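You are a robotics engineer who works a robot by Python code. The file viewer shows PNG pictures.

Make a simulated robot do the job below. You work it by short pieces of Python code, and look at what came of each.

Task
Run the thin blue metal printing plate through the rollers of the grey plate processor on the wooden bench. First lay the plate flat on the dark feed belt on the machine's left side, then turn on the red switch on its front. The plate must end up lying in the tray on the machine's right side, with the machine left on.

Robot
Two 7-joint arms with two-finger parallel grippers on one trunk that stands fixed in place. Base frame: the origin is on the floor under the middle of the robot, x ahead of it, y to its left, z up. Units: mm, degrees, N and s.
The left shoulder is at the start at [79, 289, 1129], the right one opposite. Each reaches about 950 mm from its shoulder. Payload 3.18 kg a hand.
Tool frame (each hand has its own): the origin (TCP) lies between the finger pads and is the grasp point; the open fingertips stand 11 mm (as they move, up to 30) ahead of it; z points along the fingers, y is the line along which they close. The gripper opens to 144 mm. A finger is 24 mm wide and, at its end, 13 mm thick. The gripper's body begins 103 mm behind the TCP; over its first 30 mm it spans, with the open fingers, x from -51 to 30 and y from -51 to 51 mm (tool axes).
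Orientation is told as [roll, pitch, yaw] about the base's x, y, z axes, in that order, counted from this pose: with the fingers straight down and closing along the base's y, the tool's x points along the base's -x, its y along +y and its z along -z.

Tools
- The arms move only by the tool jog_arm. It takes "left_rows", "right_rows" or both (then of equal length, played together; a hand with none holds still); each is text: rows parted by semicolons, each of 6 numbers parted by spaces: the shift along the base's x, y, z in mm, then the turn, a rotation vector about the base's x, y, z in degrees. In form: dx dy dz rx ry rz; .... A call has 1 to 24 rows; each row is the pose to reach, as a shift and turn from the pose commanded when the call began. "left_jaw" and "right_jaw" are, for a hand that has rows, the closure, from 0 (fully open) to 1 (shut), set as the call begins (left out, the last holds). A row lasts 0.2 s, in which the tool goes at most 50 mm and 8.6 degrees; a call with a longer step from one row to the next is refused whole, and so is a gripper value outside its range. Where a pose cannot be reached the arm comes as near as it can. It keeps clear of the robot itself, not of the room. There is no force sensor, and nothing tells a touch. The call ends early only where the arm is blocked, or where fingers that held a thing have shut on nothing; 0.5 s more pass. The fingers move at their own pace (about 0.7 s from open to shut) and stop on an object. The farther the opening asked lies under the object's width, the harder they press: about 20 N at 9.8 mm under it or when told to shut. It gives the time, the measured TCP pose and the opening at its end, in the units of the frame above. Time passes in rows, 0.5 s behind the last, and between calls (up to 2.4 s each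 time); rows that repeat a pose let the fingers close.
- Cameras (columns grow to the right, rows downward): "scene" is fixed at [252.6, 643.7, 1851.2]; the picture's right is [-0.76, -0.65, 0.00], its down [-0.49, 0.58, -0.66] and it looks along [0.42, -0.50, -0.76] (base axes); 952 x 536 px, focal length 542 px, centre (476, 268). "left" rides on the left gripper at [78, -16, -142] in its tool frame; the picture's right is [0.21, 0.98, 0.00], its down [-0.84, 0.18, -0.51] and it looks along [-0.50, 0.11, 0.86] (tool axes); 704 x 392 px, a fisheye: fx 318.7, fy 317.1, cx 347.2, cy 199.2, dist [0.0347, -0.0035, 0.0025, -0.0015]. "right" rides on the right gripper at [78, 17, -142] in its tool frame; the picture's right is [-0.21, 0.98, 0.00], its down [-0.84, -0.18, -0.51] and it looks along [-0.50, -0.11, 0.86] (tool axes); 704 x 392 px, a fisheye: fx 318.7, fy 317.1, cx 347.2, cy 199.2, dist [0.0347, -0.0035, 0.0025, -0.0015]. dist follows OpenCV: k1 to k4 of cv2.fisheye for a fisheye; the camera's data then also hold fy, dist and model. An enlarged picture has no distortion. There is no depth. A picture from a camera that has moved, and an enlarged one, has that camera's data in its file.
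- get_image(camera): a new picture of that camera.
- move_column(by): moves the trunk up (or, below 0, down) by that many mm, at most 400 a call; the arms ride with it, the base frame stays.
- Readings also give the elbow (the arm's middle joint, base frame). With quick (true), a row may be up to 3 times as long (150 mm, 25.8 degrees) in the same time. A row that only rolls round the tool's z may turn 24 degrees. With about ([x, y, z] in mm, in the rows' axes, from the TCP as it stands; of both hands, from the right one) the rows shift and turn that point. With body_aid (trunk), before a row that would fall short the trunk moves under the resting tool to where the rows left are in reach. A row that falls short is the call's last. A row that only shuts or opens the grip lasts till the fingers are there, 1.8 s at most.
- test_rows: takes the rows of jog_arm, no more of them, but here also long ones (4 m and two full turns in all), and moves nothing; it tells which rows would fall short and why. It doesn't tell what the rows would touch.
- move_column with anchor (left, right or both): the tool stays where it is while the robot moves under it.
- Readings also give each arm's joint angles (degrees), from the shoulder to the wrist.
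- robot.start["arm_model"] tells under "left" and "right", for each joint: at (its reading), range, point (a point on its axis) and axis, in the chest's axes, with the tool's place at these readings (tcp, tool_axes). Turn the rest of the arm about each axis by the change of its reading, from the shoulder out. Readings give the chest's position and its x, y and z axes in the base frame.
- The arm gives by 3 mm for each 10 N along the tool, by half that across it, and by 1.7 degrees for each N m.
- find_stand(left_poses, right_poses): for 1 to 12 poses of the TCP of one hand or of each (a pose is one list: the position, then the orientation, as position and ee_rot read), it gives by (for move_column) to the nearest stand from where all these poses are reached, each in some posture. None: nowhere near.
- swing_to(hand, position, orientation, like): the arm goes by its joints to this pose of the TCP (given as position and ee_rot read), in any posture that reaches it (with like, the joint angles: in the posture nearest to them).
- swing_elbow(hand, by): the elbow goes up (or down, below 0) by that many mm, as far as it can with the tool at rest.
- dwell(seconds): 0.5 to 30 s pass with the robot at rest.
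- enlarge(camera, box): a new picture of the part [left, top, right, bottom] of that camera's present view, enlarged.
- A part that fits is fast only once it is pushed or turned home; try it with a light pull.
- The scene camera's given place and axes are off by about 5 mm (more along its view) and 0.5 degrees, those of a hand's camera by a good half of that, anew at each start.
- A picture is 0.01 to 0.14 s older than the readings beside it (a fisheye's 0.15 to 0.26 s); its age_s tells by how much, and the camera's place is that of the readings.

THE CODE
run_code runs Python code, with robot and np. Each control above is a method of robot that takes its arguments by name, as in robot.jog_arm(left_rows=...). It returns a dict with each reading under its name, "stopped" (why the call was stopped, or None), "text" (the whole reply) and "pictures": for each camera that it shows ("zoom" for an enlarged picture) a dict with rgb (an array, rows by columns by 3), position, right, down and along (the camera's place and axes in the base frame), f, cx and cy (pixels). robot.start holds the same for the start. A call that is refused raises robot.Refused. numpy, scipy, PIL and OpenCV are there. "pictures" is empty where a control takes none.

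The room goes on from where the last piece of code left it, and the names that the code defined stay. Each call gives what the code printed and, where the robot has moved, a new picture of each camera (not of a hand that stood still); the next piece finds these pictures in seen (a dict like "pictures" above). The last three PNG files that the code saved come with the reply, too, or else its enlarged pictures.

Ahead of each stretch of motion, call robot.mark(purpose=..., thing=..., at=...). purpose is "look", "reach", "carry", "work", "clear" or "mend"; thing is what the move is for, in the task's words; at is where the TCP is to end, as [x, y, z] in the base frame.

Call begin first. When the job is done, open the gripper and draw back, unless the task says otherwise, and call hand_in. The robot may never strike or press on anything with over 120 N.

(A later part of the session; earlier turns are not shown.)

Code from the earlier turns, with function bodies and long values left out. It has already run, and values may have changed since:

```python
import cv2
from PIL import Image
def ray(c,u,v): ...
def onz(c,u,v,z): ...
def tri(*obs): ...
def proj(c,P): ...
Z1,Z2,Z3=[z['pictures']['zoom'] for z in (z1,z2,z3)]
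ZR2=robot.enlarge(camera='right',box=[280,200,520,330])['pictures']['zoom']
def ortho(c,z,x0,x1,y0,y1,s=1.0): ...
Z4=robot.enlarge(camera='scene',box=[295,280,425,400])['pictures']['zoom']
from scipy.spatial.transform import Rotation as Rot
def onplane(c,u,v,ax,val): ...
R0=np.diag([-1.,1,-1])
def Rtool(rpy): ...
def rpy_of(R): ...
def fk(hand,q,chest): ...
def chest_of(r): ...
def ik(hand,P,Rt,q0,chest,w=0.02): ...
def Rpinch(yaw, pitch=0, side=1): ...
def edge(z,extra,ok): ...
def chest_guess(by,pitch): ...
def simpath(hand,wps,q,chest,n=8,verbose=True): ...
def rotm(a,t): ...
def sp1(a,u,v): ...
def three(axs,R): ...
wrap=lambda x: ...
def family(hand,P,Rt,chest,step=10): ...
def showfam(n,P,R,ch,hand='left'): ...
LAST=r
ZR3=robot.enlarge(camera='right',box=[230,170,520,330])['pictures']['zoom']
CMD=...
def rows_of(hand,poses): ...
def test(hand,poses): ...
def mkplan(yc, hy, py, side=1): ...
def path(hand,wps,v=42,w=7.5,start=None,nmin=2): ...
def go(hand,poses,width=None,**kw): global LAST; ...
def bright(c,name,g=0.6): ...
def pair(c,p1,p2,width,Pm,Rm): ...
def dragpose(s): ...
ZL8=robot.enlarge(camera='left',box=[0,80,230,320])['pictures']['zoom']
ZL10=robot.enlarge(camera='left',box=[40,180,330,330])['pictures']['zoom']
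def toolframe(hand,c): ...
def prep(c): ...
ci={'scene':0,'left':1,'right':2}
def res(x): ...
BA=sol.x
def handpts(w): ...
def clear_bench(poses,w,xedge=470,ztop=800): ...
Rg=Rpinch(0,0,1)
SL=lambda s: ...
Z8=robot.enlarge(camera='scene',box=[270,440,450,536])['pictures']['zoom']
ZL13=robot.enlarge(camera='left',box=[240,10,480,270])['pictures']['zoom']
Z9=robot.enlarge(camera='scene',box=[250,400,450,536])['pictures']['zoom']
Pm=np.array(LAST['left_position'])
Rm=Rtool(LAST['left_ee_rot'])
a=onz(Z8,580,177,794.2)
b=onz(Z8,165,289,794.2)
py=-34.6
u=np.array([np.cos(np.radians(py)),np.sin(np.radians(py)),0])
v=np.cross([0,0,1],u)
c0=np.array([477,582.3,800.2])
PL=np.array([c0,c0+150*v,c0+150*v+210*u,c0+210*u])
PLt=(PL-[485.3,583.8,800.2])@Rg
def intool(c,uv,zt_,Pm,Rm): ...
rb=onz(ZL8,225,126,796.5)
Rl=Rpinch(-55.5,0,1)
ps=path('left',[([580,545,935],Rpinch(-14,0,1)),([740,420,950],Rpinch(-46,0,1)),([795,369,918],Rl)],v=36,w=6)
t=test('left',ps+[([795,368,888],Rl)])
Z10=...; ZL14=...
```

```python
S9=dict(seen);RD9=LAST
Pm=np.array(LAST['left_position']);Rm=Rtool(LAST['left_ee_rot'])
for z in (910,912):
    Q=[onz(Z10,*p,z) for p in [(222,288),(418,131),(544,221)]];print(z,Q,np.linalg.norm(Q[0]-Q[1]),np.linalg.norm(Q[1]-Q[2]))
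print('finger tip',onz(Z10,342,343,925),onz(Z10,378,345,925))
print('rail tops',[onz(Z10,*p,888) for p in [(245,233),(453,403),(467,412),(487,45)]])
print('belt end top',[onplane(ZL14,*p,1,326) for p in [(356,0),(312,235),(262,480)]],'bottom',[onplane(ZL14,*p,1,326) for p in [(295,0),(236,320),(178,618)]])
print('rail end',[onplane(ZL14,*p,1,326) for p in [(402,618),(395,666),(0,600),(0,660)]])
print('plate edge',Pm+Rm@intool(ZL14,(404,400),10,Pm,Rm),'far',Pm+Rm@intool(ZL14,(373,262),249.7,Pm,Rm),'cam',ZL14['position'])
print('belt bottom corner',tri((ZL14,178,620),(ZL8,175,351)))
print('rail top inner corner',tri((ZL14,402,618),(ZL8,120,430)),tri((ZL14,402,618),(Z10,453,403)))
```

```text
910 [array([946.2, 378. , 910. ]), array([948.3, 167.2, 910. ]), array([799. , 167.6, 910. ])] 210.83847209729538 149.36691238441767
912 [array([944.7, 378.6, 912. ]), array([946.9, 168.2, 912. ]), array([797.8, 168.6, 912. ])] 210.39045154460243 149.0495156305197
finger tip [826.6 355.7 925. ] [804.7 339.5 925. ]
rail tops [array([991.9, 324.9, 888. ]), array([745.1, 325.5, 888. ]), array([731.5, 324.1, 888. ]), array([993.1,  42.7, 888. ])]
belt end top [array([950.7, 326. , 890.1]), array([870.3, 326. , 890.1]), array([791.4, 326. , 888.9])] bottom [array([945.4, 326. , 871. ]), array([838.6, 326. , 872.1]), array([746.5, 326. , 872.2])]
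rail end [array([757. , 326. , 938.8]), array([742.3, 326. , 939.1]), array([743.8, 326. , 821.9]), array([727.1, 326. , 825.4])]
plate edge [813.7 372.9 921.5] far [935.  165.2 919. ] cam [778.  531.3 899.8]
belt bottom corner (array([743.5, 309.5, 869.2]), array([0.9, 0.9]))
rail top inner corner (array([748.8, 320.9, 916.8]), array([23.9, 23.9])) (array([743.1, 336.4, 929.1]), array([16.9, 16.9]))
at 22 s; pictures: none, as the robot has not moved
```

```python
CH=chest_of(LAST);q=LAST['left_joint angles']
p,R,pts=fk('left',q,CH);print(p,pts[3:])
for P,Rr in (([792,364,888],Rpinch(-56,0,1)),([845,349,888],Rpinch(-50,0,1))):
    q2,e=ik('left',np.array(P),Rr,q,CH);print(q2,e,fk('left',q2,CH)[2][3:6])
ZR5=robot.enlarge(camera='right',box=[660,170,704,230])['pictures']['zoom'];bright(ZR5,'a.png',0.8)
Z11=robot.enlarge(camera='scene',box=[260,400,440,536])['pictures']['zoom']
im=Z11['rgb'].copy()
for s in np.linspace(0,1,10):
    u_,v_=proj(Z11,pts[4]*s+pts[5]*(1-s))[0];cv2.circle(im,(int(u_),int(v_)),3,(255,0,0),-1)
print('px per mm',Z11['f']/np.linalg.norm(pts[5]-Z11['position']))
Image.fromarray(im).save('b.png')
```

```text
[794.9 370.6 917.6] [[326.4 540.5 834.7]
 [434.5 567.4 846.6]
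 [651.9 576.9 916.5]
 [683.2 531.6 916.7]]
[ 61.9  43.7 -12.7  73.3 -73.9  70.4  -2.2] 0.000995839070091533 [[322.5 534.7 823.6]
 [431.1 561.7 829.5]
 [651.8 572.2 888. ]]
[ 67.1  38.6 -15.2  68.8 -77.8  62.7   1.7] 0.001062308022690956 [[353.8 509.2 824.5]
 [463.  533.4 829.2]
 [683.8 541.4 888. ]]
px per mm 2.096019297058835
at 22 s; pictures: a.png, b.png
```

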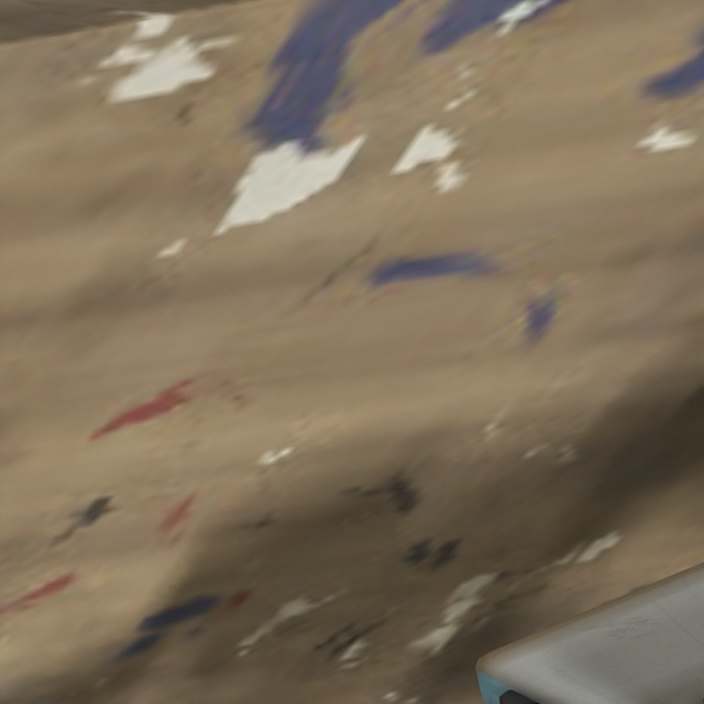

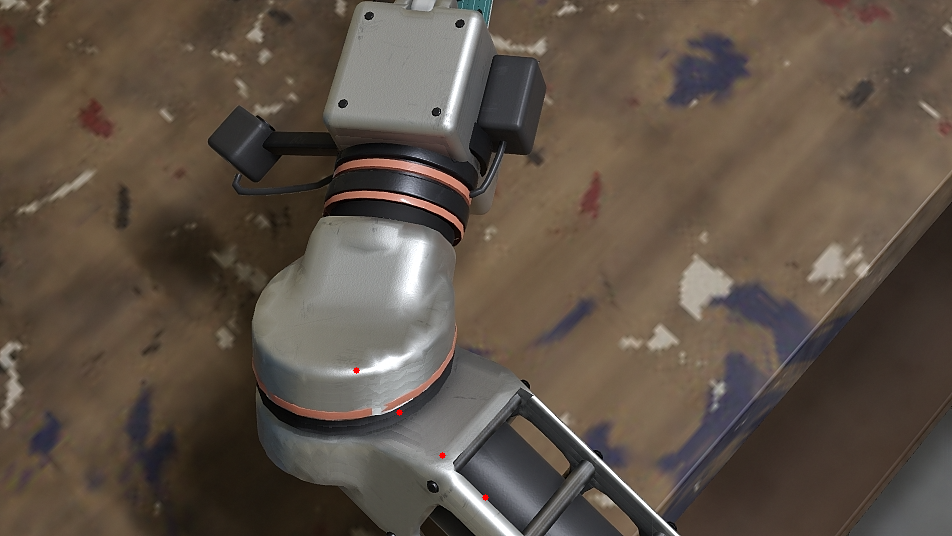

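```python
robot.mark(purpose='carry',thing='blue printing plate',at=[792,364,888])
r=robot.swing_elbow(hand='left',by=70);LAST=r
print(r['stopped'],r['left_position'],r['left_elbow'],r['left_joint angles'],r['left_width'])
print('roterr',np.degrees(Rot.from_matrix(Rtool(r['left_ee_rot'])@Rl.T).as_rotvec()))
dev=np.linalg.norm(np.array(r['left_position'])-CMD['left'][0]);print(dev)
Rl=Rpinch(-56,0,1)
if r['left_elbow'][2]>880 and dev<3:
    r=go('left',[([794,367.5,910],Rl),([792.5,365,899],Rl),([792,364,891.5],Rl),([792,364,888],Rl)])
ZL15=robot.enlarge(camera='left',box=[200,10,480,290])['pictures']['zoom'];bright(ZL15,'a.png',0.5)
Z12=robot.enlarge(camera='scene',box=[280,220,520,420])['pictures']['zoom'];bright(Z12,'b.png',0.8)
```

```text
None [794.3, 371.1, 916.9] [314.5, 584.1, 905.3] [74.8, 58.1, -42.2, 74.3, -41.5, 57.0, -9.4] 1.3
roterr [-0.2 -0.   0.4]
2.471841418861617
stopped None t 24.7 pos [791.1, 364.1, 889.9] err [-0.9  0.1  1.9] roterr [-0.55, -0.25, 0.2] w 1.3 q [71.8, 56.6, -41.4, 73.4, -40.7, 57.6, -13.1] elbow [312.1, 582.3, 890.4] chest [123.6, 1.3, 1033.3]
at 25 s; pictures: scene, left, a.png, b.png
```

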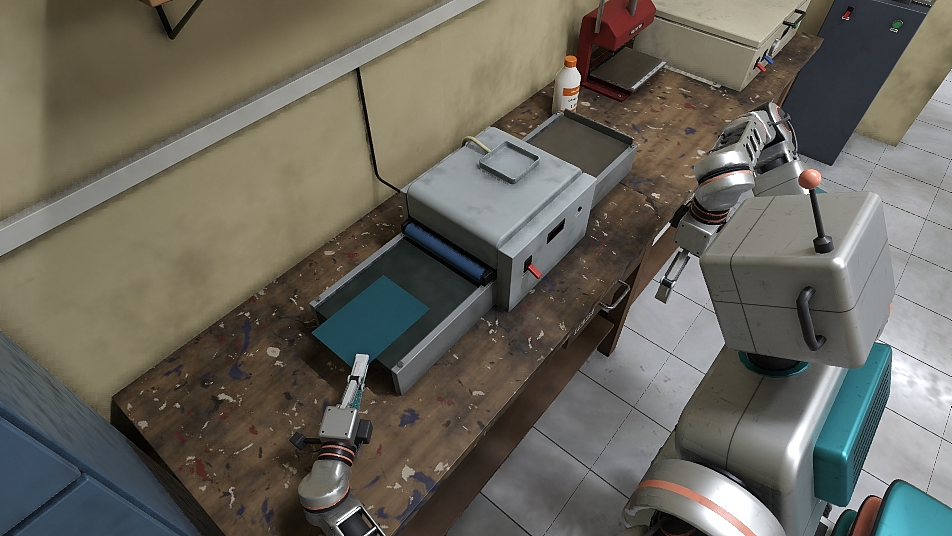

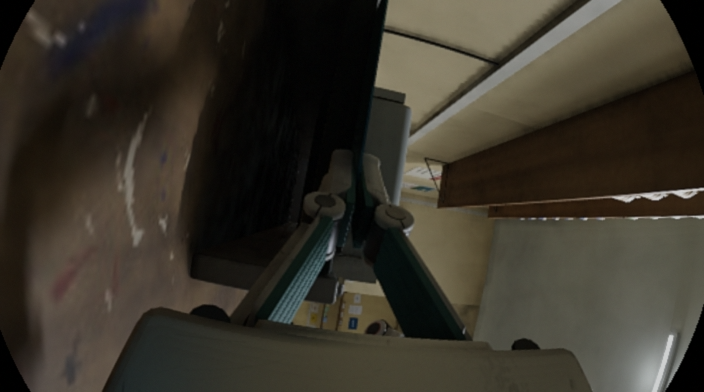

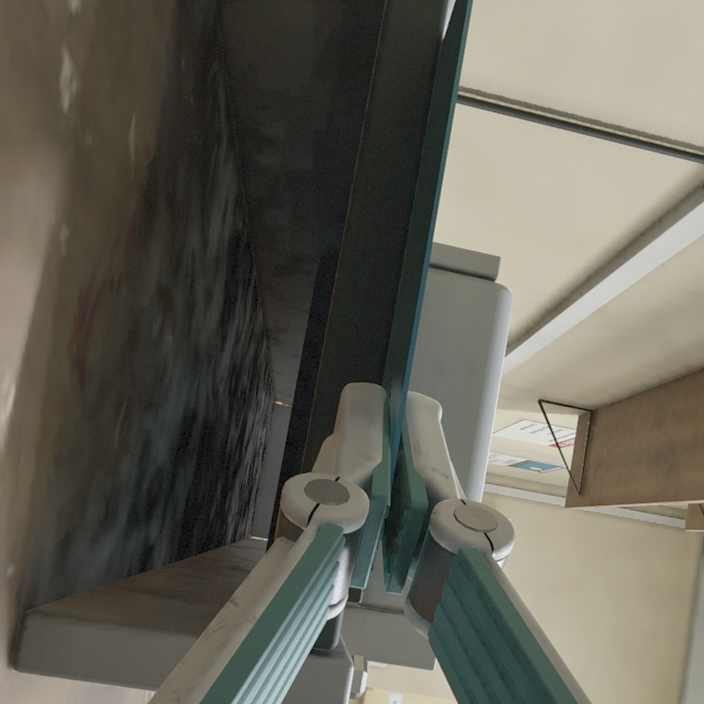

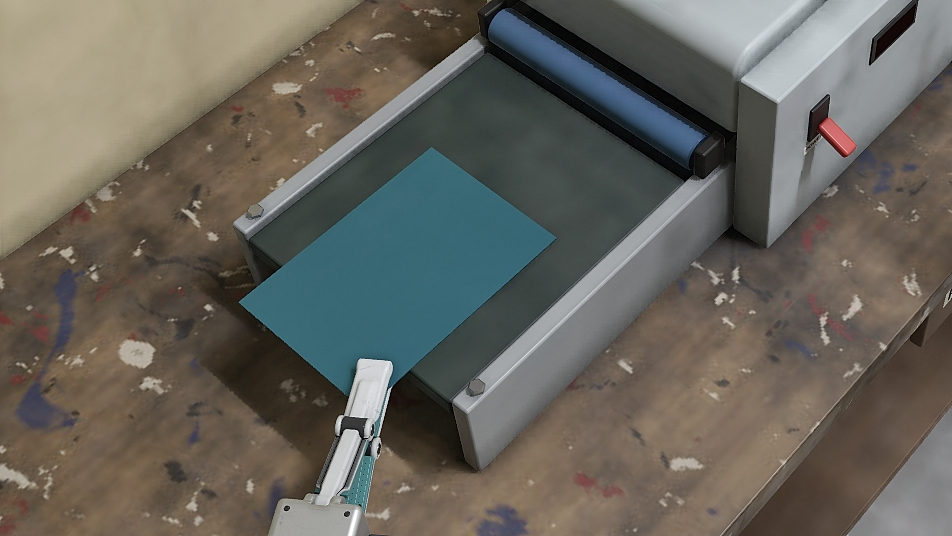

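```python
print([onz(Z12,*p,884.5) for p in [(239,302),(432,147),(556,238)]])
robot.mark(purpose='clear',thing='blue printing plate',at=[818,402,890])
r=go('left',[([792,364,888],Rl)],width=24)
robot.mark(purpose='reach',thing='blue printing plate',at=[853.5,408,908.5])
r=go('left',path('left',[([818,402,890],Rl),([841,413,900],Rl),([853.5,408,908.5],Rl)],v=22))
ZL16=robot.enlarge(camera='left',box=[200,10,480,290])['pictures']['zoom'];bright(ZL16,'a.png',0.5)
Z13=robot.enlarge(camera='scene',box=[280,260,440,400])['pictures']['zoom'];bright(Z13,'b.png',0.8)
```

```text
[array([943.7, 370.6, 884.5]), array([944.3, 159.1, 884.5]), array([794. , 161.1, 884.5])]
stopped None t 25.7 pos [789.3, 364.1, 888.3] err [-2.7  0.1  0.3] roterr [-0.2, 0.11, 0.3] w 24.1 q [71.9, 56.8, -41.6, 73.6, -41.0, 57.5, -12.8] elbow [313.1, 582.5, 890.0] chest [122.5, -0.4, 1033.2]
stopped None t 27.5 pos [852.3, 406.5, 907.7] err [-1.2 -1.5 -0.8] roterr [-0.2, 0.11, 0.3] w 24.1 q [87.3, 47.1, -46.8, 46.6, -49.9, 75.4, -19.6] elbow [382.8, 538.3, 914.9] chest [122.5, -0.4, 1033.3]
at 28 s; pictures: scene, left, a.png, b.png
```

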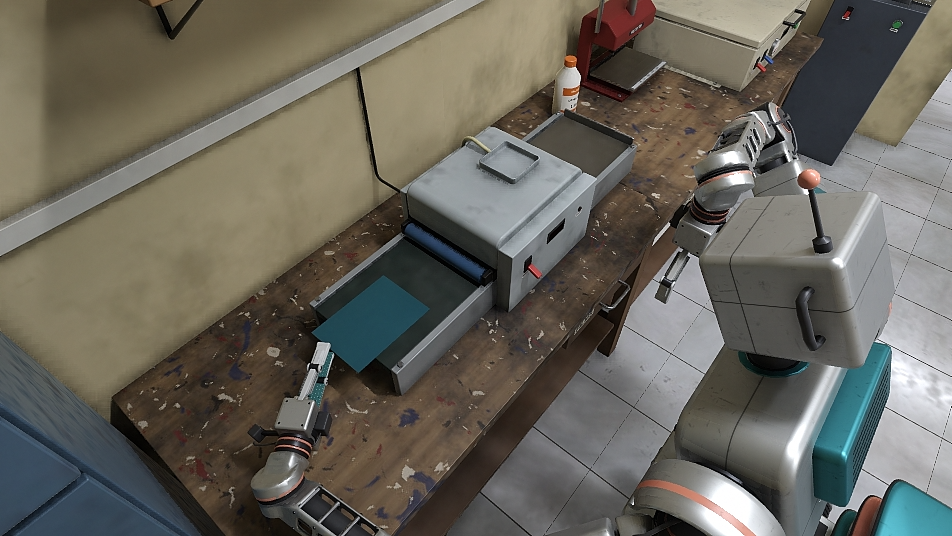

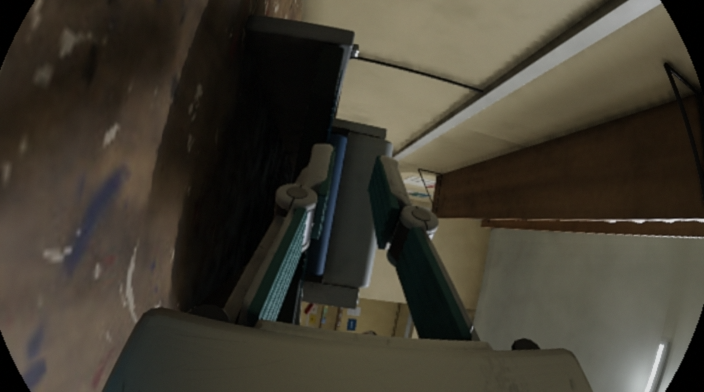

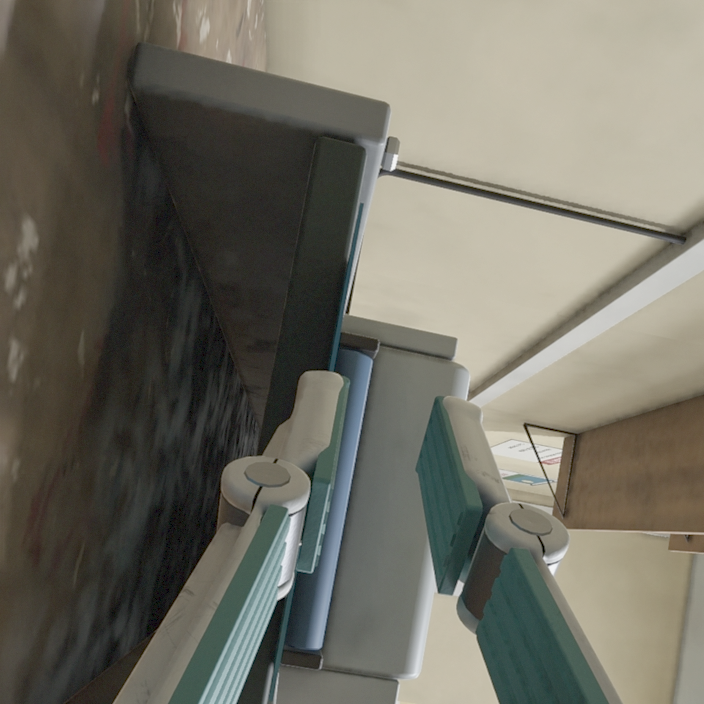

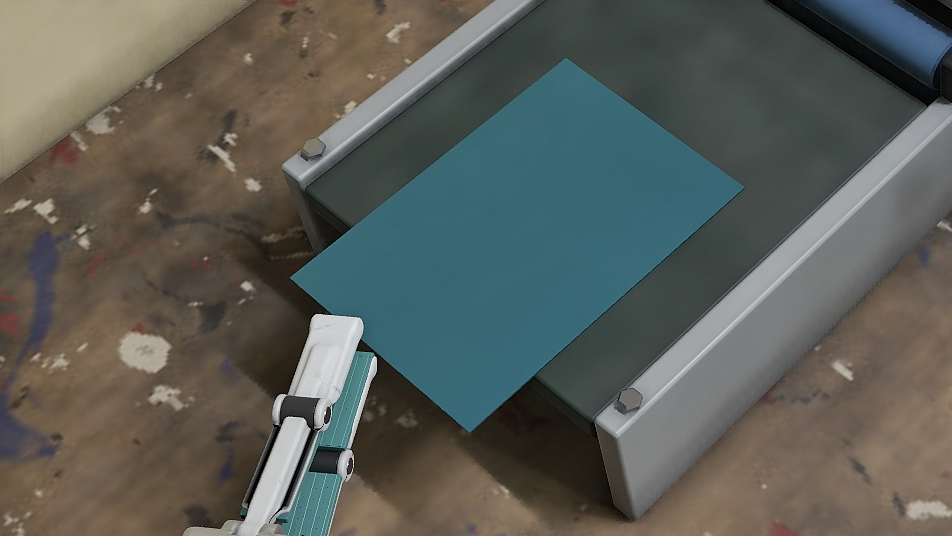

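```python
print('plate',[onz(Z13,*p,884.5) for p in [(290,278),(470,432),(744,187),(567,58)]])
print('finger corner',onz(Z13,372,352,888),'belt end',onz(Z13,535,376,883),onz(Z13,594,422,883),onz(Z13,350,229,883))
def corr(c,cam,Rt=np.eye(3)):
    e=BA[1+6*ci[cam]:7+6*ci[cam]];c=dict(c);Rr=Rot.from_rotvec(np.radians(Rt@e[3:])).as_matrix()
    c['position']=c['position']+Rt@e[:3]
    for k in('right','down','along'): c[k]=Rr@c[k]
    return c
Z3c=corr(Z3,'scene')
print('tip topL',tri((Z3c,447,361),(ZR2,494,310),(ZR3,588,471)),tri((ZR2,494,310),(ZL10,146,340)))
print('tip topR',tri((Z3c,462,346),(ZR2,466,313),(ZR3,558,474)))
print('root topL',tri((Z3c,406,317),(ZR2,502,368)),tri((ZR2,502,368),(ZL10,181,358)))
print('plate TL',tri((Z3c,394,295),(ZR2,525,402),(ZL10,185,379)),tri((ZR2,525,402),(ZL10,185,379)))
Z14=robot.enlarge(camera='scene',box=[505,245,560,290])['pictures']['zoom'];bright(Z14,'a.png',0.8)
Image.fromarray(ZL10['rgb'][300:400,120:230]).resize((880,800),Image.BICUBIC).save('b.png')
print(LAST['right_position'],LAST['right_joint angles'],LAST['right_elbow'])
```

```text
plate [array([944.1, 370.6, 884.5]), array([793.7, 371.3, 884.5]), array([793.7, 160.9, 884.5]), array([943.3, 159.4, 884.5])]
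finger corner [869.4 373.5 888. ] belt end [793.6 325.2 883. ] [748.8 324.4 883. ] [945.8 326.8 883. ]
tip topL (array([644.4, -42.4, 909.2]), array([1.5, 2.6, 1. ])) (array([642.4, -44.5, 914.8]), array([0.1, 0.1]))
tip topR (array([645. , -57.7, 907.7]), array([1.6, 2.3, 0.7]))
root topL (array([674.5, -43.4, 924.2]), array([2.3, 2.3])) (array([672.9, -45.3, 928.4]), array([0.1, 0.1]))
plate TL (array([679.8, -37.2, 945.9]), array([3.4, 2.6, 1.4])) (array([681. , -39.2, 947.1]), array([0.2, 0.2]))
[385.2, -164.5, 1018.4] [143.6, 37.5, -70.6, 127.2, -96.4, 129.2, -128.0] [407.6, -489.0, 1174.0]
at 28 s; pictures: a.png, b.png
```

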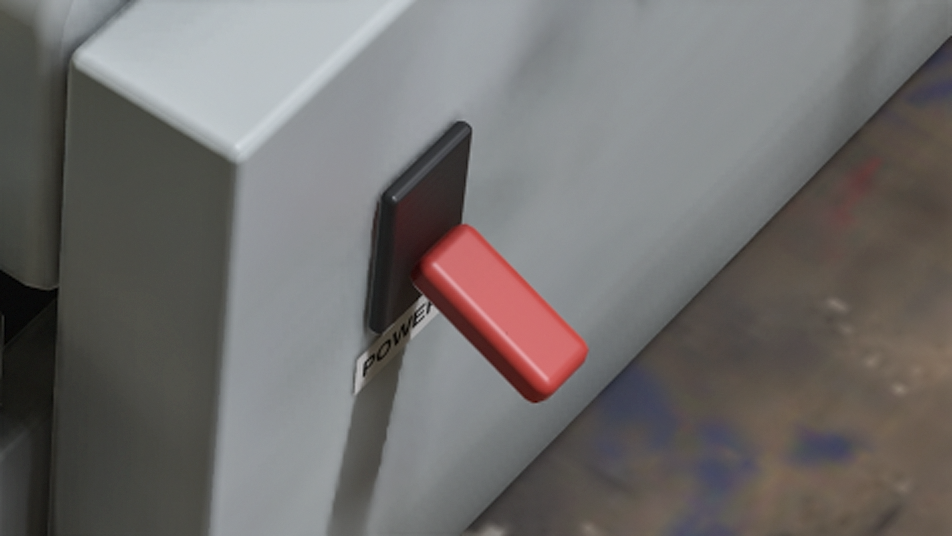

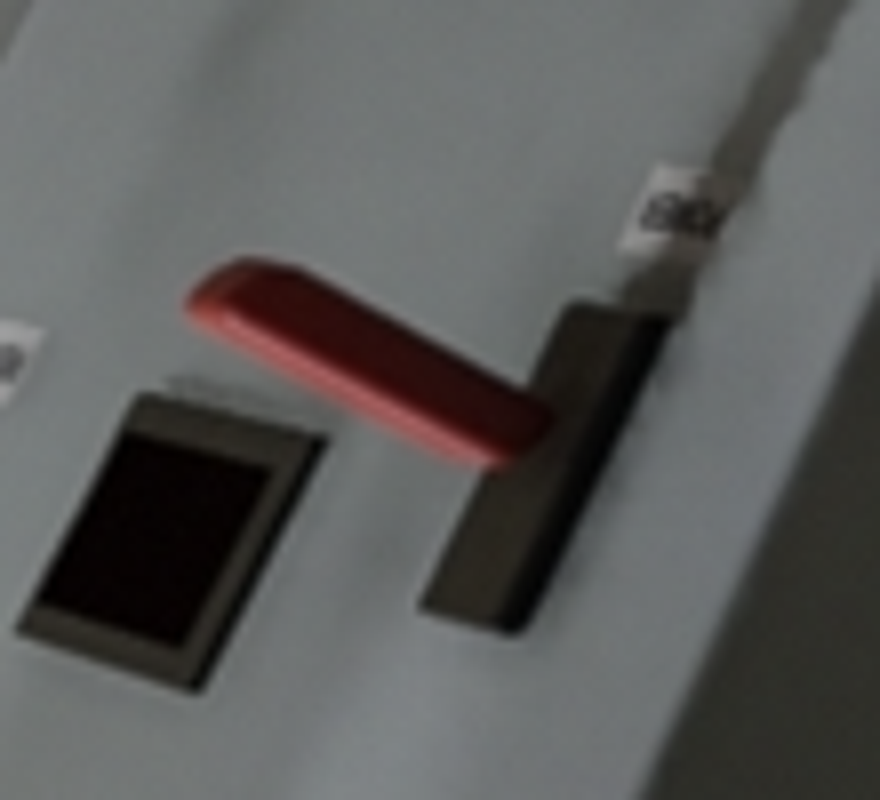

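```python
robot.mark(purpose='work',thing='blue printing plate',at=[853,362,909])
r=go('left',[([853,y,909],Rl) for y in (403,394,383,373,366,362)])
Z15=robot.enlarge(camera='scene',box=[280,260,440,400])['pictures']['zoom'];bright(Z15,'b.png',0.8)
print(CMD['right'][0])
for name,Rs in {'camdown0':Rtool([0,-82,0]),'camdown20':Rtool([0,-82,20]),'camdown35':Rtool([0,-82,35]),'side-1 10':Rpinch(10,5,-1),'side-1 25':Rpinch(25,5,-1)}.items():
    tip=np.array([658,-51,878.]);P=tip-30*Rs[:,2]
    print(name,np.degrees(Rot.from_matrix(Rs@R0.T).magnitude()).round(),test('right',[(P-35*Rs[:,2],Rs),(P,Rs),(P+[0,0,45],Rs)]))
```

```text
stopped None t 29.1 pos [851.0, 361.7, 909.7] err [-2.  -0.3  0.7] roterr [-0.28, 0.05, 0.4] w 24.1 q [83.9, 47.5, -45.6, 56.9, -48.3, 65.3, -13.3] elbow [374.5, 540.1, 902.2] chest [122.4, -0.4, 1033.3]
[ 385.7 -163.3 1018. ]
camdown0 82.0 right hand would fall short: row 1, 2, 3 (row 1: joint 4 at its end (1 is at the shoulder); short by 107.0 mm and 33.0 degrees; another posture of the arm reaches the last pose; with body_aid the robot looks for a place from which the rows are in reach)
camdown20 84.0 right hand would fall short: row 1, 2, 3 (row 1: joint 4 at its end (1 is at the shoulder); short by 155.0 mm and 49.0 degrees; another posture of the arm reaches the last pose; with body_aid the robot looks for a place from which the rows are in reach)
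camdown35 88.0 right hand would fall short: row 1, 2, 3 (row 1: joint 4 at its end (1 is at the shoulder); short by 162.0 mm and 54.0 degrees; another posture of the arm reaches the last pose; with body_aid the robot looks for a place from which the rows are in reach)
side-1 10 123.0 right hand would fall short: row 1, 2, 3 (row 1: the arm would meet the robot's body; short by 58.0 mm and 27.0 degrees; another posture of the arm reaches the last pose; with body_aid the robot looks for a place from which the rows are in reach)
side-1 25 133.0 right hand would fall short: row 1, 2, 3 (row 1: joint 4 at its end (1 is at the shoulder); short by 132.0 mm and 67.0 degrees; another posture of the arm reaches the last pose; with body_aid the robot looks for a place from which the rows are in reach)
at 29 s; pictures: scene, left, b.png
```

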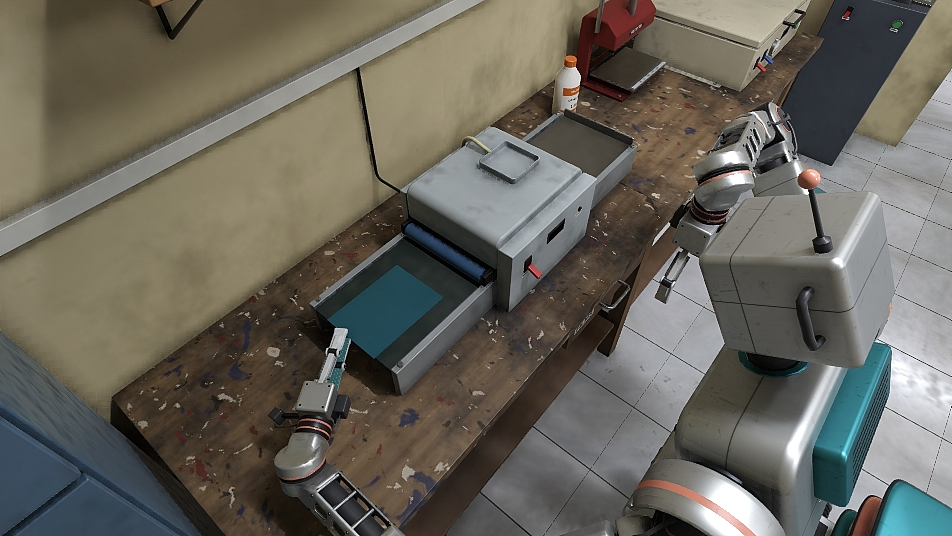

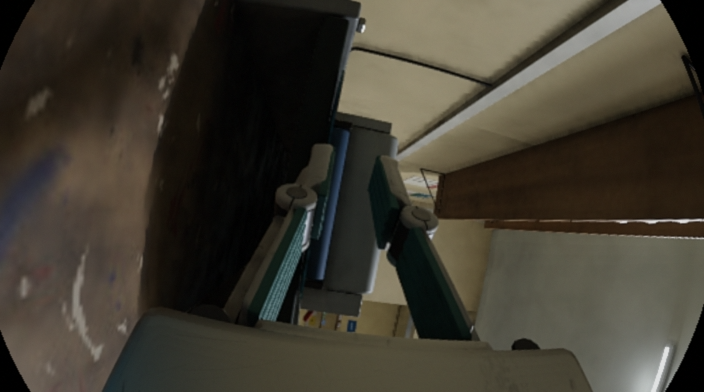

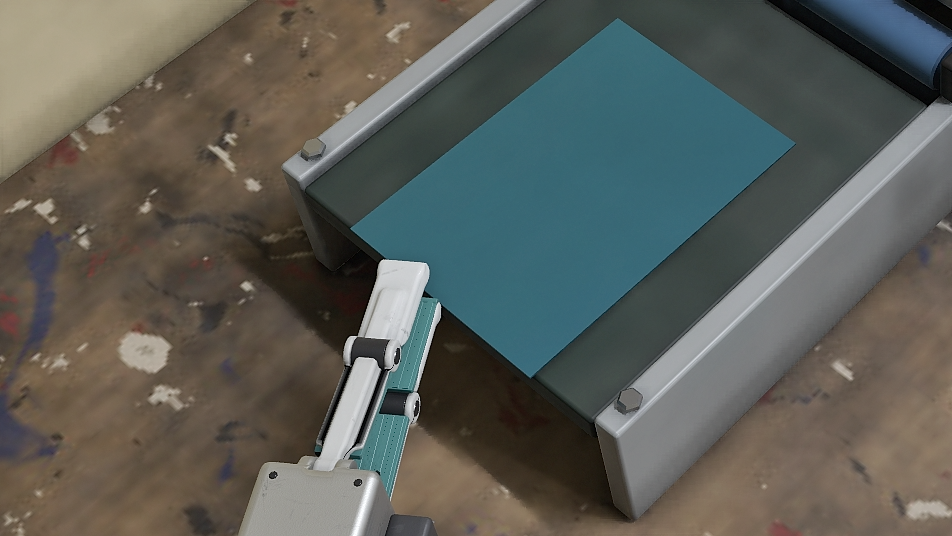

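```python
CH=chest_of(LAST)
tip=np.array([658,-51,878.])
showfam('now',CMD['right'][0],R0,CH,'right')
for name,Rs in {'camdown0':Rtool([0,-82,0]),'camdown20':Rtool([0,-82,20]),'camdown60/20':Rtool([0,-60,20]),'side-1 25':Rpinch(25,5,-1),'side-1 45':Rpinch(45,5,-1)}.items():
    showfam(name,tip-45*Rs[:,2],Rs,CH,'right')
for yw in (-20,-30,-40,-50):
    Rs=Rpinch(yw,0,1);P=tip-30*Rs[:,2]
    print(yw,test('left',[([825,400,912],Rl),([690,390,915],Rpinch(-50,0,1)),([610,200,900],Rs),(P+[-30,10,0],Rs),(P,Rs),(P+[0,0,50],Rs),(P+[-70,60,50],Rs)]))
    showfam('left %d'%yw,P,Rs,CH)
```

```text
now q6 1 sw [80, 90, 90, 100, 100, 110, 110, 120, 130] best 80 [ 131.6   32.7  -57.5  127.2 -111.4  146.3 -132.8] 17 [ 445.2 -463.2 1125.4]
now q6 -1 none
camdown0 q6 1 sw [20, 30, 40, 50, 60, 70, 80, 90, 100, 110, 120, 130, 140] best 70 [  89.3   17.8  -88.5  131.8  100.7  146.9 -158.7] 12 [ 458.1 -370.4  863.6]
camdown0 q6 -1 sw [-20, -10, 0, 10, 20, 30, 40, 50, 60, 70, 80, 90, 120, 130, 140, 150, 160] best 0 [ 33.5  -7.7 -46.2 131.8 -24.2 -85.8  52.8] 12 [ 207.1 -218.2  672.3]
camdown20 q6 1 sw [-20, -10, 0, 30, 40, 50, 60, 70, 80, 90, 100, 100, 110, 120, 130, 140] best -20 [ 21.9 -18.4 -22.5 140.2 155.   70.9 144.9] 4 [ 143.1 -162.7  681.7]
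camdown20 q6 -1 sw [-20, -10, 0, 10, 20, 30, 40, 50, 60, 70, 80, 90, 100, 100, 110, 120, 130] best -20 [ 21.9 -18.4 -22.5 140.2  14.2 -70.9   4.1] 4 [ 143.1 -162.7  681.7]
camdown60/20 q6 1 sw [-10, 0, 10, 20, 30, 50, 60] best 0 [ 49.8 -12.3 -25.9 137.2 125.  130.7 135. ] 7 [ 307.2 -198.4  712.4]
camdown60/20 q6 -1 sw [-10, 0, 10, 20, 30, 40, 50, 60, 70, 80, 90, 90, 100, 100, 110, 120, 130, 140, 150] best 0 [  49.8  -12.3  -25.9  137.2   39.9 -130.7   49.9] 7 [ 307.2 -198.4  712.4]
side-1 25 q6 1 sw [0, 10, 20, 30, 40, 50, 60, 70, 80, 90, 100, 100, 130, 140] best 10 [ 31.6   7.5 -28.9 139.8 158.9  66.1  83.1] 4 [ 201.5 -321.6  665.8]
side-1 25 q6 -1 sw [-20, -10, 0, 10, 20, 30, 40, 50, 60, 70, 80, 90, 100, 100, 110, 110, 120, 130, 140] best -20 [ 21.2 -17.5 -16.8 139.8  26.7 -67.7 -94.9] 4 [ 139.5 -170.7  678.8]
side-1 45 q6 1 sw [-10, 0, 10, 20, 30, 40, 50, 80, 100, 110, 110, 120, 120, 130] best 110 [ 126.8   51.1 -126.4  133.8  130.4   49.2 -161. ] 10 [ 387.8 -556.4 1051.7]
side-1 45 q6 -1 sw [-20, -10, 0, 10, 20, 30, 40, 50, 60, 70, 80, 90, 100, 110, 110, 120, 120, 130] best -10 [ 32.1  -9.5  -0.8 133.8  68.6 -84.7 -99.6] 10 [ 207.7 -228.8  670.5]
-20 left hand would fall short: row 3, 4 (row 3: joint 4 at its end (1 is at the shoulder); short by 22.0 mm and 3.0 degrees; the last pose is in reach with the trunk moved by 50.0 mm; with body_aid the robot looks for a place from which the rows are in reach)
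left -20 q6 1 sw [-20, -10, 0, 10, 20, 30, 40, 50, 60, 70, 80, 90, 100, 110, 140, 150, 160] best 10 [ 38.7  -0.1 -48.3 124.8 128.3  62.6 105.9] 19 [239.1 264.4 673.5]
left -20 q6 -1 sw [-20, -10, 0, 10, 20, 30, 40, 50, 60, 70, 80, 90, 100, 110, 120, 130, 140, 150, 160] best 10 [ 38.7  -0.1 -48.3 124.8 -17.9 -62.6 -40.2] 19 [239.1 264.4 673.5]
-30 left hand would fall short: row 7 (row 7: joint 4 at its end (1 is at the shoulder); short by 15.0 mm and 0.0 degrees; the last pose is in reach with the trunk moved by 50.0 mm; with body_aid the robot looks for a place from which the rows are in reach)
left -30 q6 1 sw [-10, 0, 10, 20, 30, 40, 50, 60, 70, 80, 90, 100, 130, 140, 150] best 20 [ 43.2   8.9 -46.4 127.  146.9  56.8 105.8] 17 [267.  322.4 683.5]
left -30 q6 -1 sw [-20, -10, 0, 10, 20, 30, 40, 50, 60, 70, 80, 90, 100, 110, 120, 130, 140, 150] best 0 [ 31.9  -4.1 -35.7 127.    5.1 -51.6 -70.3] 17 [201.4 244.  667. ]
-40 left hand would fall short: row 7 (row 7: joint 4 at its end (1 is at the shoulder); short by 10.0 mm and 0.0 degrees; the last pose is in reach with the trunk moved by 50.0 mm; with body_aid the robot looks for a place from which the rows are in reach)
left -40 q6 1 sw [40, 50, 60, 70, 80, 120, 130, 140] best 70 [ 81.8  33.6 -81.  126.5 142.2  57.3 154.4] 18 [407.3 463.8 847.3]
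left -40 q6 -1 sw [-20, -10, 0, 10, 20, 30, 40, 50, 60, 70, 80, 90, 100, 110, 120, 130, 140] best 0 [ 32.8  -3.4 -27.5 126.5  31.4 -52.7 -88.6] 18 [209.2 252.1 667.5]
-50 every row is in reach
left -50 q6 1 sw [-20, -10, 0, 10, 20, 30, 70, 80, 100, 110, 120, 130, 140] best 120 [ 128.9   27.8 -131.1  123.5  121.9   64.2 -152.3] 16 [ 469.8  437.  1077.3]
left -50 q6 -1 sw [-20, -10, 0, 10, 20, 30, 40, 50, 60, 70, 80, 90, 100, 110, 120, 130, 140] best 10 [ 38.6   4.5 -25.3 123.5  51.5 -52.5 -94.5] 20 [245.9 303.5 675. ]
at 29 s; pictures: scene
```

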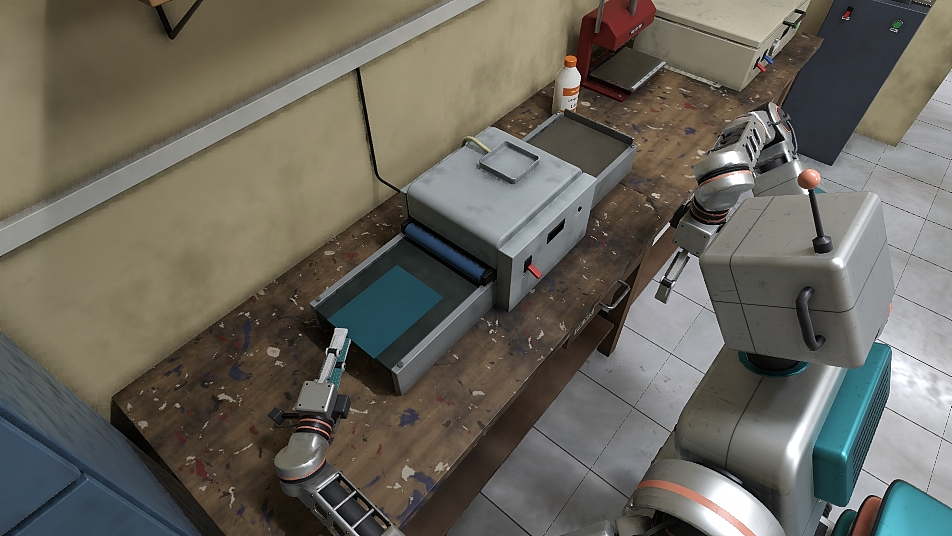

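```python
for yw in (-56,-62,-68):
    Rs=Rpinch(yw,0,1);P=np.array([647,-51,878.])-20*Rs[:,2]
    print(yw,P,test('left',[([825,400,912],Rl),([690,390,915],Rl),([620,250,905],Rs),(P+[-15,40,0],Rs),(P,Rs),(P+[0,0,50],Rs),(P+[-50,110,50],Rs)]))
    for nm,PP in (('corner',[680,385,915]),('mid',[620,250,905]),('sw',P)):
        print(nm)
        for x in family('left',PP,Rs,CH,step=20):
            if x[1][5]>0 and 0<=x[0]<=120: print('   ',x[0],x[1],x[3])
```

```text
-56 [635.8 -34.4 878. ] every row is in reach
corner
    0 [  52.6   18.7   32.9   96.2 -125.1  113.3    1. ] [314.3 421.  731.9]
    20 [  45.3   31.4   22.    96.2 -102.5   92.5    8.3] [267.1 487.9 746. ]
    40 [ 40.1  45.1  11.3  96.2 -80.8  74.5   8.8] [230.5 550.5 786.6]
    60 [ 38.   59.4  -1.1  96.2 -56.9  60.    1.9] [208.8 601.1 848.8]
    80 [ 45.   73.4 -21.6  96.2 -29.   51.2 -13.9] [204.8 633.8 925.1]
    100 [105.   82.2 -94.6  96.2   0.1  50.9 -36.1] [ 218.8  644.5 1006.3]
    120 [-21.9 107.6  19.2  96.2  23.4  59.1 -57.4] [ 249.3  632.  1082.5]
mid
    0 [  40.     6.8   25.8  121.5 -127.3  102.5   15.1] [253.1 344.7 681.6]
    20 [  33.8   22.5   16.5  121.5 -109.2   79.1   24.9] [213.5 435.5 698.2]
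    40 [ 29.7  38.9   7.7 121.5 -91.6  57.4  29. ] [188.1 520.  746.1]
    60 [ 28.6  55.7  -2.4 121.5 -69.3  37.6  24.3] [179.8 588.1 819.5]
    80 [ 36.   72.2 -20.  121.5 -28.8  23.2  -2.7] [189.8 631.5 909.5]
    100 [ 106.2   82.4 -100.   121.5   27.7   25.5  -54.7] [ 216.7  645.  1005.3]
    120 [-19.9 110.2  16.2 121.5  53.6  41.8 -83.3] [ 257.5  626.9 1095.3]
sw
    0 [  37.4   -3.6  -17.5  120.8 -148.    63.8   38.7] [239.5 256.2 674.3]
    20 [  44.    11.8  -29.   120.8 -145.2   47.7   59.6] [275.8 348.  690.4]
    40 [  54.4   25.4  -43.4  120.8 -151.7   33.3   86.9] [319.7 424.8 737. ]
    100 [ 111.6   37.8 -110.4  120.8  126.1   40.1 -157.6] [444.  488.2 988.8]
    120 [ 128.9   29.2 -131.   120.8  116.2   55.6 -143.2] [ 466.2  445.1 1076.3]
-62 [637.6 -33.3 878. ] every row is in reach
corner
    0 [  55.8   20.4   31.6   90.  -125.8  120.3   -5.3] [329.  430.6 745.8]
    20 [  49.2   32.7   19.8   90.  -101.8   99.9    1.9] [284.8 493.6 759.1]
    40 [ 45.1  45.9   7.8  90.  -79.6  82.9   2.1] [250.4 552.4 797.4]
    60 [ 44.9  59.4  -6.8  90.  -56.5  69.7  -4.3] [229.8 599.8 855.9]
    80 [ 55.8  72.3 -31.5  90.  -31.4  61.9 -17.7] [225.6 630.1 927.8]
    100 [106.4  79.  -95.5  90.   -6.3  61.2 -35.9] [ 238.2  639.6 1004.3]
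    120 [-29.6 109.2  27.   90.   14.9  67.8 -54.5] [ 266.2  627.3 1076.2]
mid
    0 [  43.     8.3   25.6  116.2 -125.5  108.4   10.2] [270.7 354.3 689.6]
    20 [  37.1   23.6   15.7  116.2 -105.6   85.1   19. ] [231.7 441.8 705.8]
    40 [ 33.4  39.7   6.1 116.2 -86.3  64.2  21.1] [205.9 523.1 752.4]
    60 [ 33.3  56.   -5.4 116.2 -63.   46.   14.7] [196.4 588.4 823.9]
    80 [ 43.3  71.8 -26.1 116.2 -28.9  33.7  -7.4] [204.3 629.7 911.5]
    100 [ 107.2   80.5 -100.2  116.2   12.8   34.   -43.8] [ 228.8  642.1 1004.8]
    120 [-23.8 111.   20.6 116.2  39.6  46.5 -72.1] [ 266.9  624.1 1092.4]
sw
    0 [  40.    -3.6  -14.3  117.2 -140.7   69.8   31. ] [255.8 257.8 679.2]
    20 [  45.7   11.9  -26.2  117.2 -132.5   51.4   48. ] [286.1 349.5 695.1]
    40 [  55.2   25.6  -40.7  117.2 -130.2   33.4   68. ] [324.2 427.  740.9]
    60 [  69.9   36.2  -59.8  117.2 -146.3   17.5  103.7] [365.6 481.2 811.1]
    100 [ 111.4   39.4 -109.3  117.2  116.    29.8 -142.2] [438.3 496.6 988.9]
    120 [ 128.9   31.1 -130.9  117.2  106.5   47.6 -130.5] [ 460.8  456.1 1075.1]
-68 [639.5 -32.5 878. ] every row is in reach
corner
    0 [  59.4   22.    29.8   83.2 -127.8  128.   -12.5] [344.4 439.1 761.6]
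    20 [  53.7   33.7   17.1   83.2 -102.4  108.    -4.9] [303.9 497.9 774. ]
    40 [ 50.7  46.3   3.6  83.2 -79.8  91.9  -4.6] [272.2 552.6 809.5]
    60 [ 52.5  59.  -13.3  83.2 -57.4  79.8 -10.4] [253.2 596.4 864. ]
    80 [ 66.1  70.4 -41.1  83.2 -34.4  72.7 -21.7] [249.  624.2 930.8]
    100 [107.2  75.4 -96.   83.2 -12.   71.8 -37. ] [ 260.3  632.5 1001.9]
    120 [ 143.    68.5 -145.6   83.2    7.3   77.2  -53.5] [ 285.7  620.5 1068.7]
    120 [-37.  111.5  34.4  83.2   7.3  77.2 -53.5] [ 285.7  620.5 1068.7]
mid
    0 [  46.1    9.7   25.1  111.  -124.6  114.5    5.2] [287.9 362.6 698.6]
    20 [  40.5   24.6   14.5  111.  -103.1   91.5   13.4] [250.1 447.  714.3]
    40 [ 37.5  40.3   3.9 111.  -82.9  71.4  14.4] [224.7 525.2 759.5]
    60 [ 38.6  56.1  -9.2 111.  -59.7  54.6   7.3] [214.7 587.6 828.7]
    80 [ 51.4  71.  -33.  111.  -29.9  43.8 -11.1] [221.2 626.8 913.7]
    100 [ 108.1   78.1 -100.3  111.     3.3   43.1  -39.1] [ 243.5  638.1 1004. ]
    120 [-28.1 112.3  25.3 111.   28.4  52.9 -64.6] [ 278.9  620.  1089. ]
sw
    0 [  43.    -3.6  -11.7  113.  -135.    76.1   24.2] [274.  259.2 685.7]
    20 [  47.9   11.7  -24.1  113.  -122.5   56.4   37.7] [299.3 349.6 701.3]
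    40 [  56.7   25.4  -38.9  113.  -112.1   36.8   50.3] [332.2 426.7 746.1]
    60 [  70.7   36.1  -58.1  113.  -104.9   17.1   64.2] [368.9 481.3 814.8]
    80 [  90.1   41.6  -82.3  113.   123.5    3.3 -146.8] [404.9 506.8 899.1]
    100 [ 111.3   40.1 -108.2  113.    94.8   22.6 -117.4] [435.8 500.  988.7]
    120 [ 128.6   32.2 -130.5  113.    92.9   42.2 -114.9] [ 458.   461.9 1073. ]
at 29 s; pictures: scene
```

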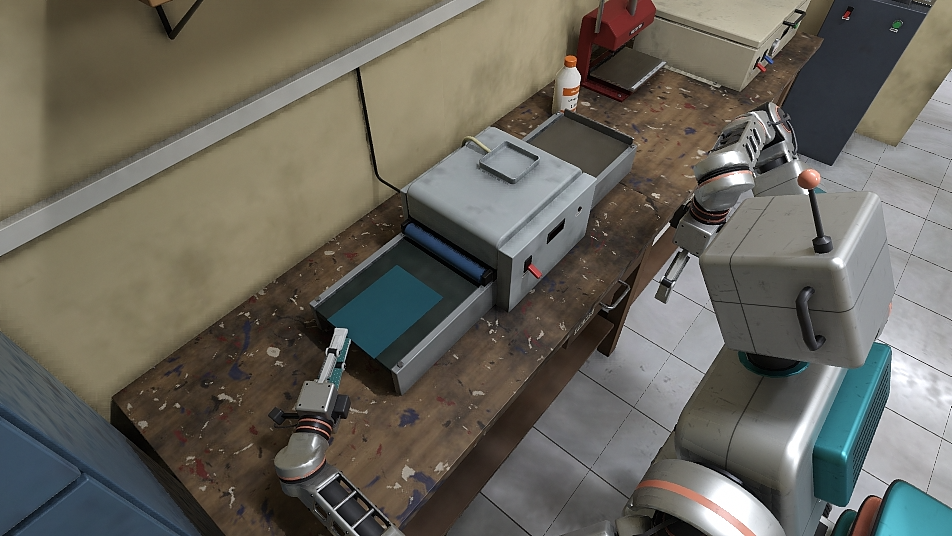

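```python
Rs=Rpinch(-62,0,1)
BOX=[([720,-680,790],[1005,323,903]),([678,-340,790],[1050,12,1035]),([542,-900,760],[1200,740,799])]
def clear_box(poses,w):
    out=[]
    H=handpts(w);H=np.vstack([H]+[H*[1,1,0]+[0,0,z] for z in(-160,)]);H=np.vstack([H,[[x,y,z] for x in(-15,15) for y in(-32,32) for z in(-60,-80)]])
    for P,R in poses:
        Q=np.array(P)+H@R.T
        out.append(min(np.linalg.norm(np.maximum(0,np.maximum(np.array(a)-Q,Q-np.array(b))),axis=1).min() for a,b in BOX))
    return np.array(out)
ps=path('left',[([835,385,918],Rl),([745,375,950],Rpinch(-58,0,1)),([655,270,945],Rs),([620,110,897],Rs),([613,-3,878],Rs)])
t=test('left',ps);print(len(ps),clear_box(ps,24),t)
t2=test('left',ps[1::2]+[ps[-1],([631,-37,878],Rs),([631,-37,918],Rs),([580,70,925],Rs)]);print(t2)
if t.startswith('every') and t2.startswith('every') and clear_box(ps,24)[1:].min()>15:
    robot.mark(purpose='reach',thing='red switch',at=[631,-37,880])
    r=go('left',ps,width=0)
    ZL17=robot.enlarge(camera='left',box=[260,40,480,260])['pictures']['zoom'];bright(ZL17,'a.png',0.7)
    Z16=robot.enlarge(camera='scene',box=[490,240,590,330])['pictures']['zoom'];bright(Z16,'b.png',0.8)
```

```text
15 [21.1 29.3 29.1 28.7 22.7 24.1 38.7 50.2 59.  59.7 51.4 42.3 35.  30.1
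 28. ] every row is in reach
every row is in reach
stopped None t 32.6 pos [612.5, -3.2, 877.3] err [-0.5 -0.2 -0.7] roterr [-0.14, 0.04, 0.1] w 0.0 q [89.8, 47.2, -85.6, 123.2, -30.8, -16.6, 16.3] elbow [384.5, 535.0, 905.8] chest [122.5, -0.4, 1033.2]
at 33 s; pictures: scene, left, a.png, b.png
```

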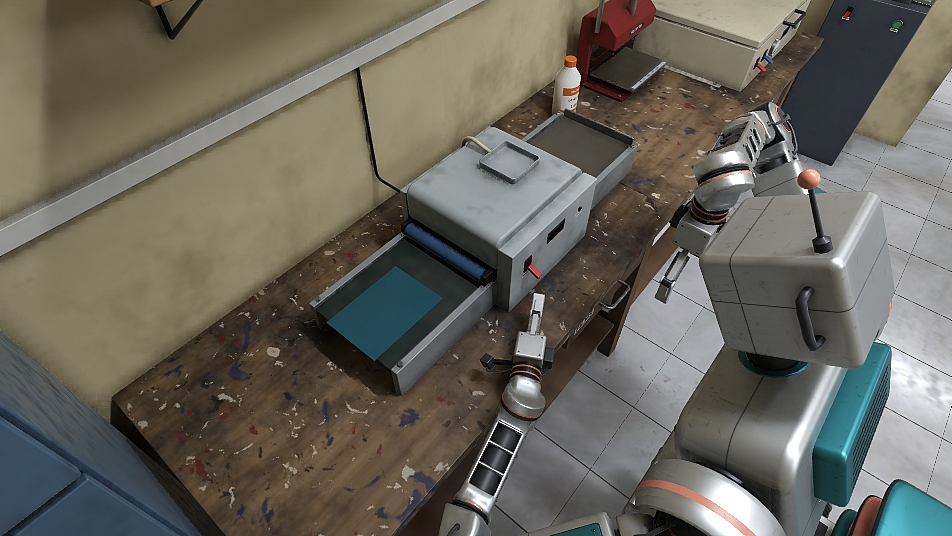

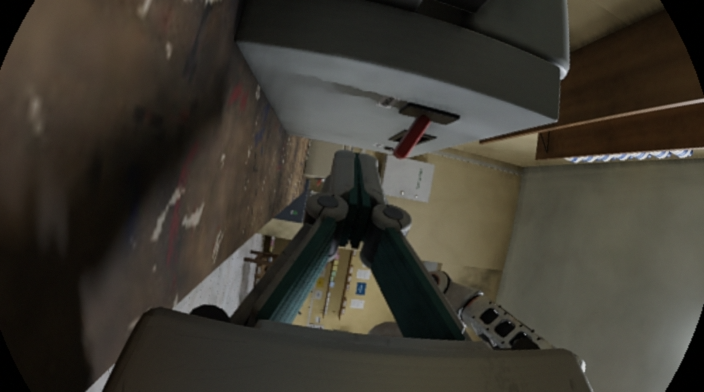

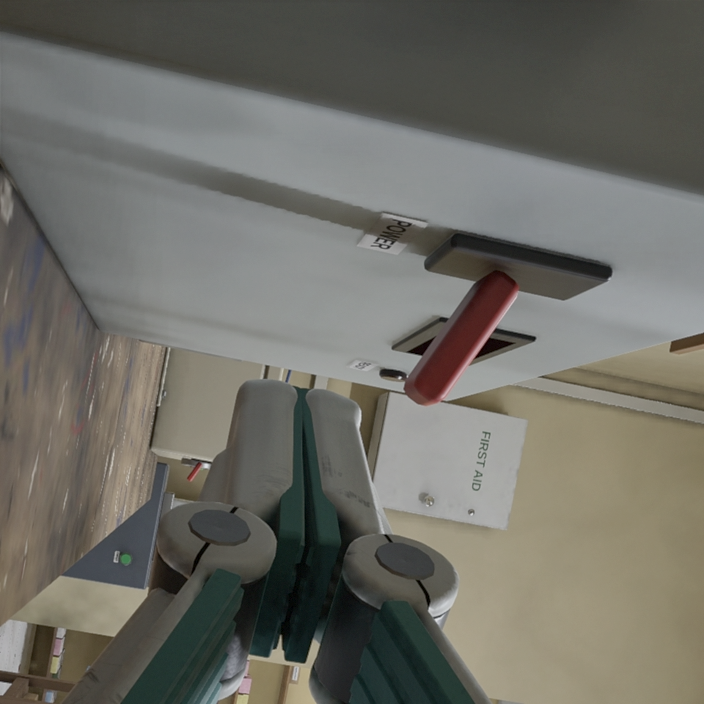

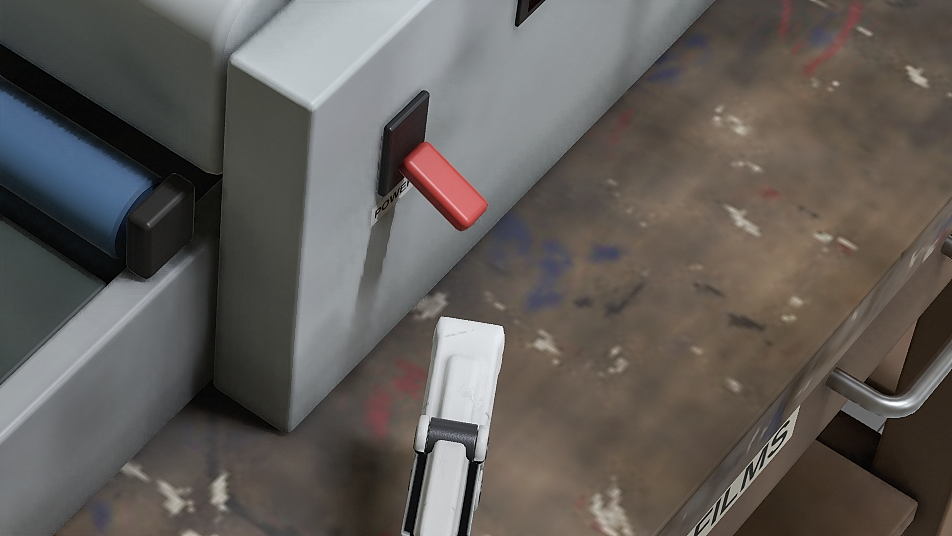

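```python
Pm=np.array(LAST['left_position']);Rm=Rtool(LAST['left_ee_rot'])
Z16c=corr(Z16,'scene')
print('finger top outer corner',tri((ZL17,358,402),(Z16c,440,318)),'nominal',Pm+Rm@[12,13,28.5])
print('seam',Pm+Rm@intool(ZL17,(302,388),28.5,Pm,Rm),'top',Pm+Rm@intool(ZL17,(361,404),28.5,Pm,Rm))
print('lever tip top L',tri((ZL17,438,403),(Z16c,465,224)))
print('lever root top L',tri((ZL17,518,285),(Z16c,404,162)))
print('base top L',tri((ZL17,611,277),(Z16c,388,126)))
for uv in [(438,404),(409,393),(518,285),(490,270)]: print(uv,onplane(ZL17,*uv,1,-44))
print(onplane(ZL17,611,277,1,-39),onplane(ZL17,453,246,1,-39))
Z17=robot.enlarge(camera='scene',box=[280,260,440,400])['pictures']['zoom'];bright(Z17,'b.png',0.8)
```

```text
finger top outer corner (array([631.7, -12.1, 889.6]), array([0.9, 0.9])) nominal [636.5 -22.7 890.3]
seam [634.5 -23.7 880.2] top [633.8 -24.1 892.7]
lever tip top L (array([640. , -39.1, 912.6]), array([0.9, 0.9]))
lever root top L (array([669.8, -39.7, 925.7]), array([1.4, 1.4]))
base top L (array([675.6, -36.1, 945.2]), array([2., 2.]))
(438, 404) [639.5 -44.  913.7]
(409, 393) [640.7 -44.  906.6]
(518, 285) [669.6 -44.  926.7]
(490, 270) [671.6 -44.  919.6]
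[674.4 -39.  945.8] [673.5 -39.  908.9]
at 33 s; pictures: b.png
```

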